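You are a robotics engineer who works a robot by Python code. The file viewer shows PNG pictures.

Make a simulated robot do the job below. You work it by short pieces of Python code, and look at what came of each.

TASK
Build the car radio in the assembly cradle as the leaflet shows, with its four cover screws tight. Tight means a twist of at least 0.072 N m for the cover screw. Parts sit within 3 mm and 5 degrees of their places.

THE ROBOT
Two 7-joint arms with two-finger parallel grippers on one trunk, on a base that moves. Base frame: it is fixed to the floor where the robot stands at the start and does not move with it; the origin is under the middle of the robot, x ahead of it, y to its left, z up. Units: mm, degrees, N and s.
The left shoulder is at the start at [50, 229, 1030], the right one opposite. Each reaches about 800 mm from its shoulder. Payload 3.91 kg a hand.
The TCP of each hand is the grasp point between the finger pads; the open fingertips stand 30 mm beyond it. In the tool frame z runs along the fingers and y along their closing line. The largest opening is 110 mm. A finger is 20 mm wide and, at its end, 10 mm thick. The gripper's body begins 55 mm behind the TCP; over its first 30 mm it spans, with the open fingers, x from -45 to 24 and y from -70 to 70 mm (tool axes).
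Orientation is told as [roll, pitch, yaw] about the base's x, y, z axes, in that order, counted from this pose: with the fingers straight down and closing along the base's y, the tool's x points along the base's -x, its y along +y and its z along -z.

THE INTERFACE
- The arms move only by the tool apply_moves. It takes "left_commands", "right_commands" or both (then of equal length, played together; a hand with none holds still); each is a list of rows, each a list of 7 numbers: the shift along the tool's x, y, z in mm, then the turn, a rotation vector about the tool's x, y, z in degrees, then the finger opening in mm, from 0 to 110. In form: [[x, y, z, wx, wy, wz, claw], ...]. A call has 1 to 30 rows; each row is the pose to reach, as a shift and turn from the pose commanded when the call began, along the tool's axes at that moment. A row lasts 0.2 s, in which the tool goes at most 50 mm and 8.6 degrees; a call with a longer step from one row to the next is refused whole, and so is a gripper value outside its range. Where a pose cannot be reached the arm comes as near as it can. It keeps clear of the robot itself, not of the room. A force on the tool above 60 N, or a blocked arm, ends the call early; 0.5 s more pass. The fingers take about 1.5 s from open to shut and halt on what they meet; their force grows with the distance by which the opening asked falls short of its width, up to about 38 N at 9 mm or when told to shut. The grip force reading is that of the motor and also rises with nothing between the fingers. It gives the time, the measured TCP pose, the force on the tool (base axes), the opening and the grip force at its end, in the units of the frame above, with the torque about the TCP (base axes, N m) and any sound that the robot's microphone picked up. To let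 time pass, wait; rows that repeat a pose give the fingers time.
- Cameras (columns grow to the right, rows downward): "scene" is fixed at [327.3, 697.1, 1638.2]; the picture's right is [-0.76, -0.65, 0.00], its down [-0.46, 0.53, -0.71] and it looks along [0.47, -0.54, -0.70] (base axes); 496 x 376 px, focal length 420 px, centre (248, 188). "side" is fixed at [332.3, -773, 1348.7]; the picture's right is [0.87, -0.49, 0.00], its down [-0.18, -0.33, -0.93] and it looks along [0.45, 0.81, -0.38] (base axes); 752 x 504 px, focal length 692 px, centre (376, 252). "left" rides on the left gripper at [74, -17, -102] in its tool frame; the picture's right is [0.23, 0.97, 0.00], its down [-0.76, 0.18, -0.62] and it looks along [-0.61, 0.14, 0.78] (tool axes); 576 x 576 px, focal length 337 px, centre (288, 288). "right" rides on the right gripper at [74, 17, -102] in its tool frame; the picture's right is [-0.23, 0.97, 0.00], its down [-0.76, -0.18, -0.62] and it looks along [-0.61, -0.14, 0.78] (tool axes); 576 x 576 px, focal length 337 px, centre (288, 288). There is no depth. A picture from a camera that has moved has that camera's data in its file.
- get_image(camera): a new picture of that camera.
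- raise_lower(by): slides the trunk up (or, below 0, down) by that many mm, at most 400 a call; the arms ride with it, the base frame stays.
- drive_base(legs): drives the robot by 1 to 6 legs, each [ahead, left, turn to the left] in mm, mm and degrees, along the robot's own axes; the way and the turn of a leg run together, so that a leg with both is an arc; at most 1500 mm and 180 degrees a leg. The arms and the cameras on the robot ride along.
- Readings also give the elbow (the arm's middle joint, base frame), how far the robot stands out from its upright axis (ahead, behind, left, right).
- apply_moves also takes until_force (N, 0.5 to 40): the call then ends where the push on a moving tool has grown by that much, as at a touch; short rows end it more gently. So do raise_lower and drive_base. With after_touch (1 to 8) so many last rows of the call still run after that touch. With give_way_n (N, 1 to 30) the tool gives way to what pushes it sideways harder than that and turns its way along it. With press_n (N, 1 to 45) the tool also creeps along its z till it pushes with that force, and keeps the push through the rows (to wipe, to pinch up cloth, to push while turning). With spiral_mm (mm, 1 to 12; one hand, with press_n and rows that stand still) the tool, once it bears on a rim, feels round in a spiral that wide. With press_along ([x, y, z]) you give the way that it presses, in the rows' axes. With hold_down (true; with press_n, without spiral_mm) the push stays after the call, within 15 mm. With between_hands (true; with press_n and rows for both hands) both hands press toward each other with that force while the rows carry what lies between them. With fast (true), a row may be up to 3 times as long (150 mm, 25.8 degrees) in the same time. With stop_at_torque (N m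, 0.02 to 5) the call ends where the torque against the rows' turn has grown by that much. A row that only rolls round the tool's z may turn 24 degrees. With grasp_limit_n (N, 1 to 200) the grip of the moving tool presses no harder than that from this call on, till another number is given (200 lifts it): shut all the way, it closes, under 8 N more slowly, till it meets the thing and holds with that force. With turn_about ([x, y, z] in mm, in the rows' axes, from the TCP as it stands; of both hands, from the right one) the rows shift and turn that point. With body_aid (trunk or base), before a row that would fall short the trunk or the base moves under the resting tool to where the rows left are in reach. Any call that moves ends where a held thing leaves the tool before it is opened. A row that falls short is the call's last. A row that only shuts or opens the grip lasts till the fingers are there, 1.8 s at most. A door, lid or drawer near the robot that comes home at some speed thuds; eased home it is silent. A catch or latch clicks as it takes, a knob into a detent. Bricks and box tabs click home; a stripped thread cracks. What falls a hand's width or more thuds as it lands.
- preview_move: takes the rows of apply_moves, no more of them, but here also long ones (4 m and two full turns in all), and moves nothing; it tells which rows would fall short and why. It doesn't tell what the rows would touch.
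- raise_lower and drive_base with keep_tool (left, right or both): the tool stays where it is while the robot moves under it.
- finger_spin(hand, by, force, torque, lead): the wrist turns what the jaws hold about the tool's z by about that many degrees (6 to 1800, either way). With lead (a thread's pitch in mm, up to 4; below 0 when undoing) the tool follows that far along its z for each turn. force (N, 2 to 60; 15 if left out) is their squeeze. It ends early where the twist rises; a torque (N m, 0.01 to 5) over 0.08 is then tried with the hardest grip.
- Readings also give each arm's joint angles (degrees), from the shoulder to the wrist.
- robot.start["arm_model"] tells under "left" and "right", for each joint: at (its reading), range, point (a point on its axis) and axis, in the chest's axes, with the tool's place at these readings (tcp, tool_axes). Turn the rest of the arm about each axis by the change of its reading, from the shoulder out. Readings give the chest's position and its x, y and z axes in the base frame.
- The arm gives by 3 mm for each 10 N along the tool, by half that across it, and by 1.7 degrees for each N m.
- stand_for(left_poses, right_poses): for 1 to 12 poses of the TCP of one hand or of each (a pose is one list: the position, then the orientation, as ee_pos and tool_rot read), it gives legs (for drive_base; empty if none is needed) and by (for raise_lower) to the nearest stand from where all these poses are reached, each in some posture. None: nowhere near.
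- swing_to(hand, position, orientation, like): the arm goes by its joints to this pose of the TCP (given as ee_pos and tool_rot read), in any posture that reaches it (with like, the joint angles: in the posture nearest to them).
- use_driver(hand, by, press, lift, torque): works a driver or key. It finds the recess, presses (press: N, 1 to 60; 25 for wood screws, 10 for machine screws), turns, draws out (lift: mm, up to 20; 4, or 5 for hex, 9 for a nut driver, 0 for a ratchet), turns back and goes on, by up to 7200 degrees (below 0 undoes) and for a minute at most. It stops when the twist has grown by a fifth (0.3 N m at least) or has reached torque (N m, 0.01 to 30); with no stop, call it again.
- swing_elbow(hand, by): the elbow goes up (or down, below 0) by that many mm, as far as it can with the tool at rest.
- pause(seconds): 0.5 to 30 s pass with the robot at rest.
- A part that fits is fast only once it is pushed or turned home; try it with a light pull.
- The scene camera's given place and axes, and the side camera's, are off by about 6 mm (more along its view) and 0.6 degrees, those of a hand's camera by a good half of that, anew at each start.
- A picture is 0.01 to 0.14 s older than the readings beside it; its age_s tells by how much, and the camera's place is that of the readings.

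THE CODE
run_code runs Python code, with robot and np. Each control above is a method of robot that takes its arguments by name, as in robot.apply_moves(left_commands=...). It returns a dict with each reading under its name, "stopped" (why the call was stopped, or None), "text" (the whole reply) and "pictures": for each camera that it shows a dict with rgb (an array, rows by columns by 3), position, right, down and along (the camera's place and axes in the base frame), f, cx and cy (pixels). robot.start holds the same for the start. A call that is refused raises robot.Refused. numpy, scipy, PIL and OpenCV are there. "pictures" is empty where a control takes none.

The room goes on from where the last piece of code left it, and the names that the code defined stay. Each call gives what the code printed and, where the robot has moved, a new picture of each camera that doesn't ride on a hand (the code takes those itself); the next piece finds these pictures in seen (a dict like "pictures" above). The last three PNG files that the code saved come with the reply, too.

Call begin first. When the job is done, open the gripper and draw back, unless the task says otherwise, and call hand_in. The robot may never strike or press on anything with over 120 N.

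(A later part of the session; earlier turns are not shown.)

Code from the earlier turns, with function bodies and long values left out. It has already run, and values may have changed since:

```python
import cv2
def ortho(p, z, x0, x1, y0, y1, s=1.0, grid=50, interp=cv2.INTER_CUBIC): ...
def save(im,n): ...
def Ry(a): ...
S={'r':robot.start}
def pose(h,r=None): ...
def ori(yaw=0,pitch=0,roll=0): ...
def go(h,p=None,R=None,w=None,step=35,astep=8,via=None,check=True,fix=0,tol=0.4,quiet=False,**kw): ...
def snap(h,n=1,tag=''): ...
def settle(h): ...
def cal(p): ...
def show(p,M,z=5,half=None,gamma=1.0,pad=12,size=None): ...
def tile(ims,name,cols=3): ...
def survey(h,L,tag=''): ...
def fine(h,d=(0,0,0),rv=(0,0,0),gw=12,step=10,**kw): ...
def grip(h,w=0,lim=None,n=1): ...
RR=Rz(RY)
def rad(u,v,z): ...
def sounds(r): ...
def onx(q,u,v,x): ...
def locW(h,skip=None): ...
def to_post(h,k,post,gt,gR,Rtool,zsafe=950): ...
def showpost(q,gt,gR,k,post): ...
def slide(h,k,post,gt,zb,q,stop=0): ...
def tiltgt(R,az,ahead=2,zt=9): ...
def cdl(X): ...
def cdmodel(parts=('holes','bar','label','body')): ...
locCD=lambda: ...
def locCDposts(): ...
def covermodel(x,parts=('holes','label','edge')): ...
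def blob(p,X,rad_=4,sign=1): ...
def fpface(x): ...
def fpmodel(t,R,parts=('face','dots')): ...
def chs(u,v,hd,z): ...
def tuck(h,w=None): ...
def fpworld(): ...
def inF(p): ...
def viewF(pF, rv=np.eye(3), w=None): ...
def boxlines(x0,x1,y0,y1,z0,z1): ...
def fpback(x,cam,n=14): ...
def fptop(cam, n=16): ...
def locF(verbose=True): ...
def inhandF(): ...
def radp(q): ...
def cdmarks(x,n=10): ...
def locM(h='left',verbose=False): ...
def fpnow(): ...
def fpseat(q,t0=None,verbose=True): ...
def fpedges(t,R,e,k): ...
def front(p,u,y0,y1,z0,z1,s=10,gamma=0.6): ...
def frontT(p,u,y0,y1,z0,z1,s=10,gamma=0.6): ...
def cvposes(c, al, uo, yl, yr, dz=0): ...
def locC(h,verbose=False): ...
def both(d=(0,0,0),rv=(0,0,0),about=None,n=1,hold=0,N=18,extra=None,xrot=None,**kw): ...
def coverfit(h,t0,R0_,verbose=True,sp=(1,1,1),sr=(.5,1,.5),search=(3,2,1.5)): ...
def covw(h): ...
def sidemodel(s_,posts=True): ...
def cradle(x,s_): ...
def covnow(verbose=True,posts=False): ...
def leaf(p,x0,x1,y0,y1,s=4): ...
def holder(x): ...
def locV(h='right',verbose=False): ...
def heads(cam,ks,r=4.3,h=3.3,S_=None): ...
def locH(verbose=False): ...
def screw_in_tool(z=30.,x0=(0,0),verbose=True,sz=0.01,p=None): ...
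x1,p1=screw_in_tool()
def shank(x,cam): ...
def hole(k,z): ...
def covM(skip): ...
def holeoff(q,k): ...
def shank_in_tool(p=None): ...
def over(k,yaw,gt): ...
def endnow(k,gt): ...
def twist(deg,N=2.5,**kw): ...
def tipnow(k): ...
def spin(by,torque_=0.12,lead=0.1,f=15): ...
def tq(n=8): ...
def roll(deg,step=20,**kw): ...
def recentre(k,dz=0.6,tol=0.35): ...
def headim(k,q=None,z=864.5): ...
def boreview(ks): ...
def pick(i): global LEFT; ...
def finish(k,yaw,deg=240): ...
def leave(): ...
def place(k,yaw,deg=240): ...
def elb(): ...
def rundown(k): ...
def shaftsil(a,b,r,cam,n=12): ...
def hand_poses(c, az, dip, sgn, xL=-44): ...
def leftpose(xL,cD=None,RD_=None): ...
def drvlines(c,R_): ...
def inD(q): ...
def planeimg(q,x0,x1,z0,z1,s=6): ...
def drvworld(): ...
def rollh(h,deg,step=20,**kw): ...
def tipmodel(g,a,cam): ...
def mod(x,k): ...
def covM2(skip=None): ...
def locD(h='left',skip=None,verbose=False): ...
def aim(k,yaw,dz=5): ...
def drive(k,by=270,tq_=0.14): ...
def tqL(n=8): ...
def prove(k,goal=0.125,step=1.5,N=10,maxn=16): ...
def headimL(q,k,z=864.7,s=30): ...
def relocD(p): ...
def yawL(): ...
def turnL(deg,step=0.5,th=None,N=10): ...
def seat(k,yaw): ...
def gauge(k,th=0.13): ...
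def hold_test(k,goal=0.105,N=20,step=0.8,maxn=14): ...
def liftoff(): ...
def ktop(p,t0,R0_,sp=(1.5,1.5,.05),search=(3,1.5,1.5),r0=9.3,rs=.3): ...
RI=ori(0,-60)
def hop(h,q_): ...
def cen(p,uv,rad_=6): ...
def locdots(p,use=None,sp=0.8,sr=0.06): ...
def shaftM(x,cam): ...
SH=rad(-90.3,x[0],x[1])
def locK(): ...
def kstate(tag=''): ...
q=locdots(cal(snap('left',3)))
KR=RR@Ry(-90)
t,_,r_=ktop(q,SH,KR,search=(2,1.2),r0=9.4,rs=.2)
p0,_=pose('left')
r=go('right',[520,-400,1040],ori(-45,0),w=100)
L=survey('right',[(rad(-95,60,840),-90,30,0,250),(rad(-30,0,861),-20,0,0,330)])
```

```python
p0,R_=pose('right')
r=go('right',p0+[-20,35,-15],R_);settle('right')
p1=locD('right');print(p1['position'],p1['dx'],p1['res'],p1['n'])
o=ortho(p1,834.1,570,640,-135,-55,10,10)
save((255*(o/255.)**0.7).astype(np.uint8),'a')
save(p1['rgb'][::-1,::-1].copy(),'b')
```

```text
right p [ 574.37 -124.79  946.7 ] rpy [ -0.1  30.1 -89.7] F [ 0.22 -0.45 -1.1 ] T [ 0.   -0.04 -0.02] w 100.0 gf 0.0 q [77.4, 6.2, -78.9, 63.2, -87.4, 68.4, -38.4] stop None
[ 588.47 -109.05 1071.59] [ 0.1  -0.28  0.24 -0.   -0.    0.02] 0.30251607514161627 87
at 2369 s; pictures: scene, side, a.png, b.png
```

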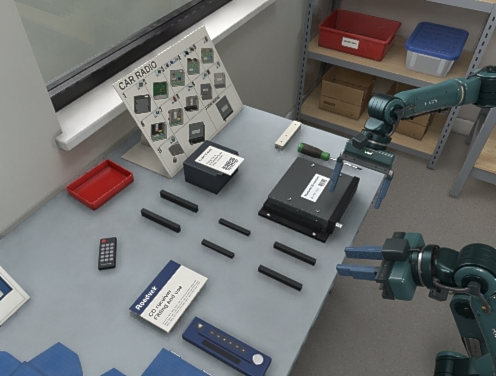

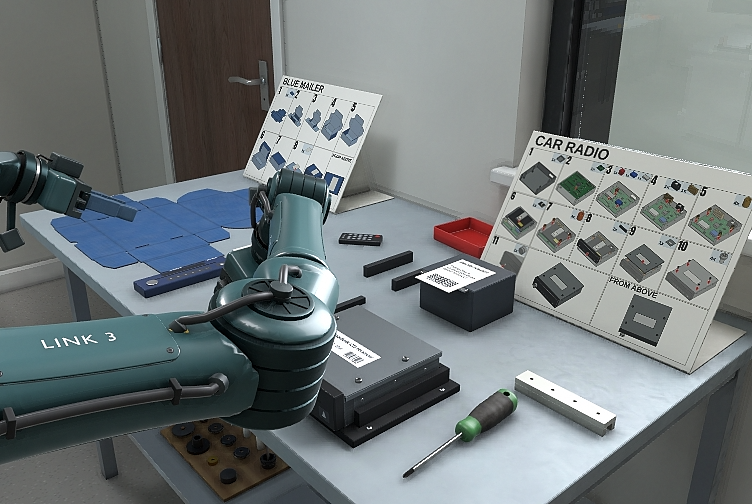

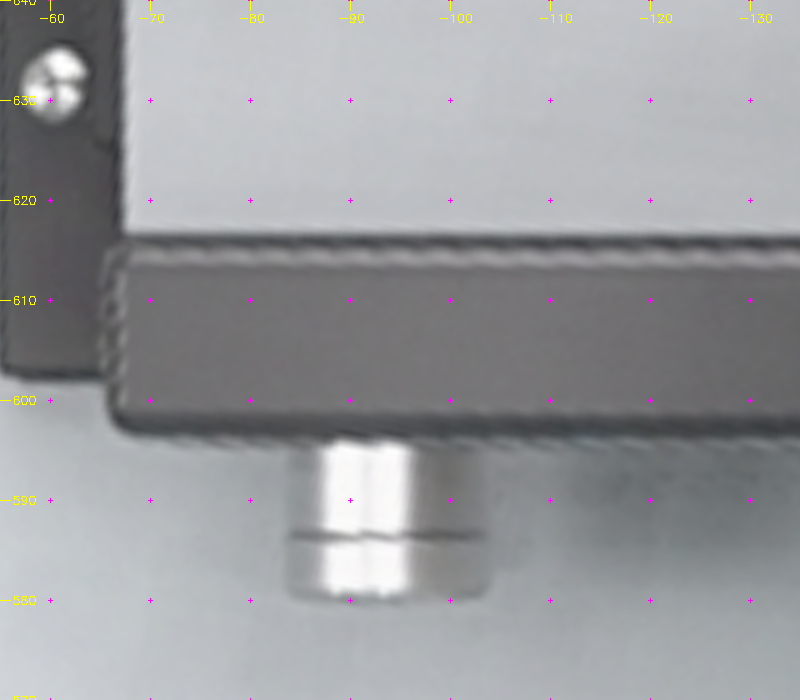

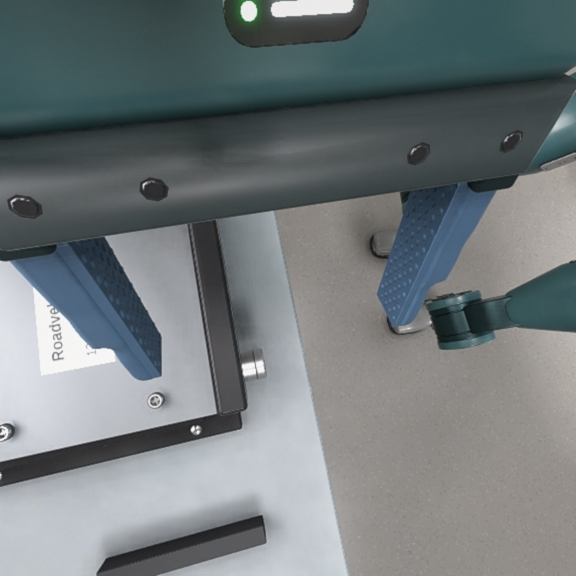

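```python
r=go('right',[540,-200,1060],ori(-25,0),w=110,via=[([560,-150,1020],None)]);settle('right')
p2=locD('right');print(p2['dx'],p2['res'],p2['n'])
save(ortho(p2,861.6,560,820,-300,-30,3,0),'a')
r=go('right',[430,-480,1060],ori(-15,0))
r=go('left',[430,180,1040],RI,w=80)
s0=robot.start['pictures']
now={c:robot.get_image(camera=c)['pictures'][c]['rgb'] for c in ('scene','side')}
up=lambda a,k:cv2.resize(a,None,fx=k,fy=k,interpolation=cv2.INTER_CUBIC)
tile([up(s0['scene']['rgb'],1.7),up(now['scene'],1.7)],'b',2)
tile([s0['side']['rgb'],now['side']],'c',2)
```

```text
right p [ 536.12 -199.61 1058.1 ] rpy [ -0.1  -0.1 -25. ] F [ 0.35  0.23 -0.1 ] T [ 0.02  0.05 -0.03] w 110.1 gf 0.2 q [96.6, 6.7, -84.0, 70.9, -86.0, 98.5, -90.6] stop None
[ 0.16  0.24  0.1  -0.   -0.01  0.02] 0.3900958835474696 166
right p [ 432.47 -480.46 1060.6 ] rpy [  0.1  -0.1 -14.6] F [-0.63 -0.59 -0.5 ] T [-0.01 -0.02 -0.05] w 110.1 gf 0.1 q [93.3, 61.7, -77.3, 114.9, -81.9, 103.3, -111.5] stop None
left p [ 431.11  176.57 1042.2 ] rpy [ -0.  -60.2   0.1] F [-0.53  0.41 -0.3 ] T [ 0.02 -0.02 -0.01] w 79.6 gf 0.0 q [-4.0, 28.5, 36.6, 141.0, 44.5, -85.6, 2.7] stop None
at 2376 s; pictures: scene, side, a.png, b.png, c.png
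```

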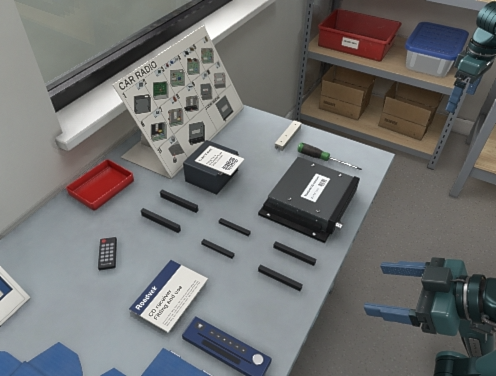

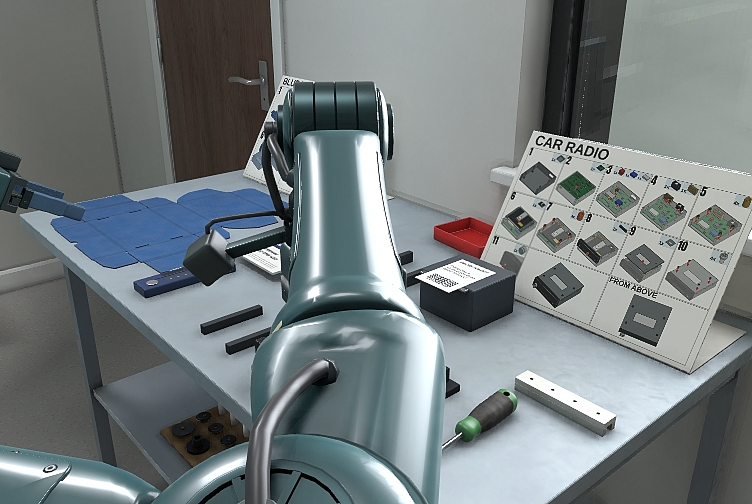

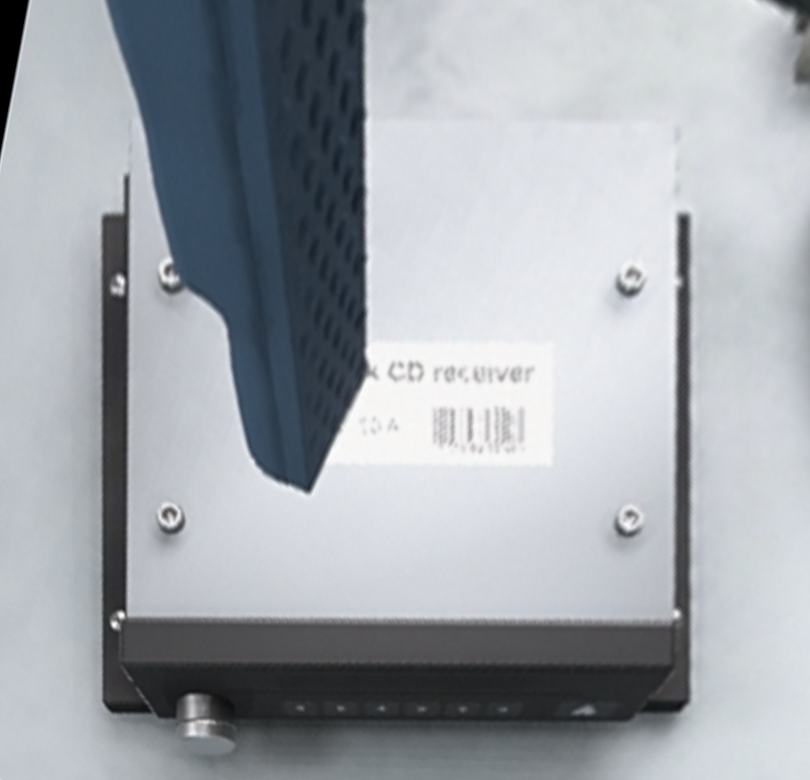

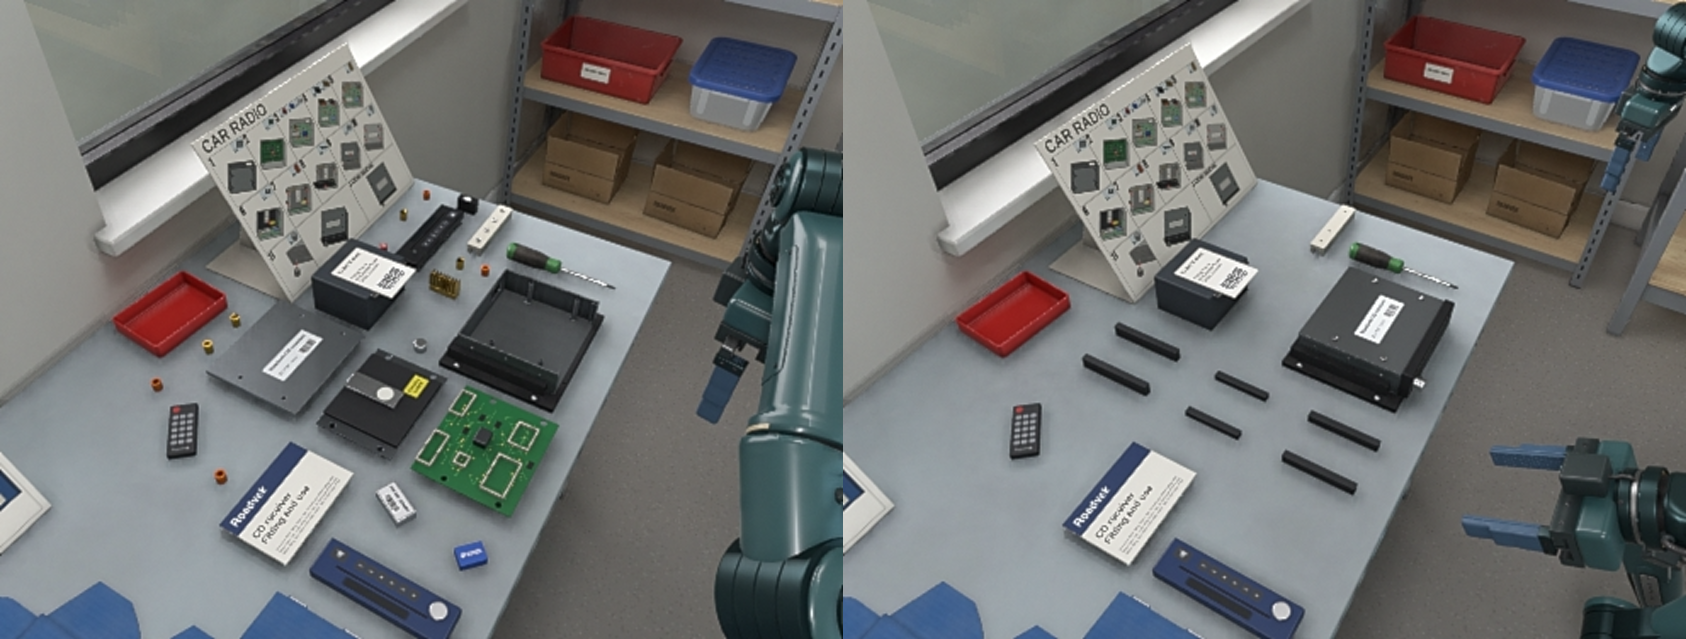

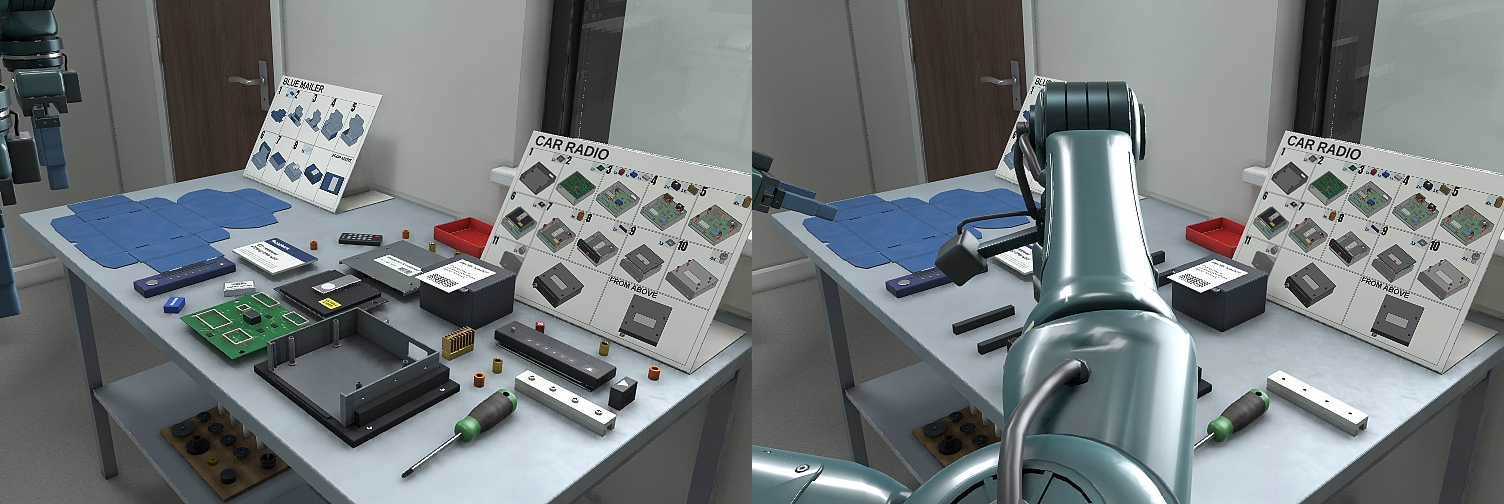

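Request:
hand_in()

```text
Handed in.
```

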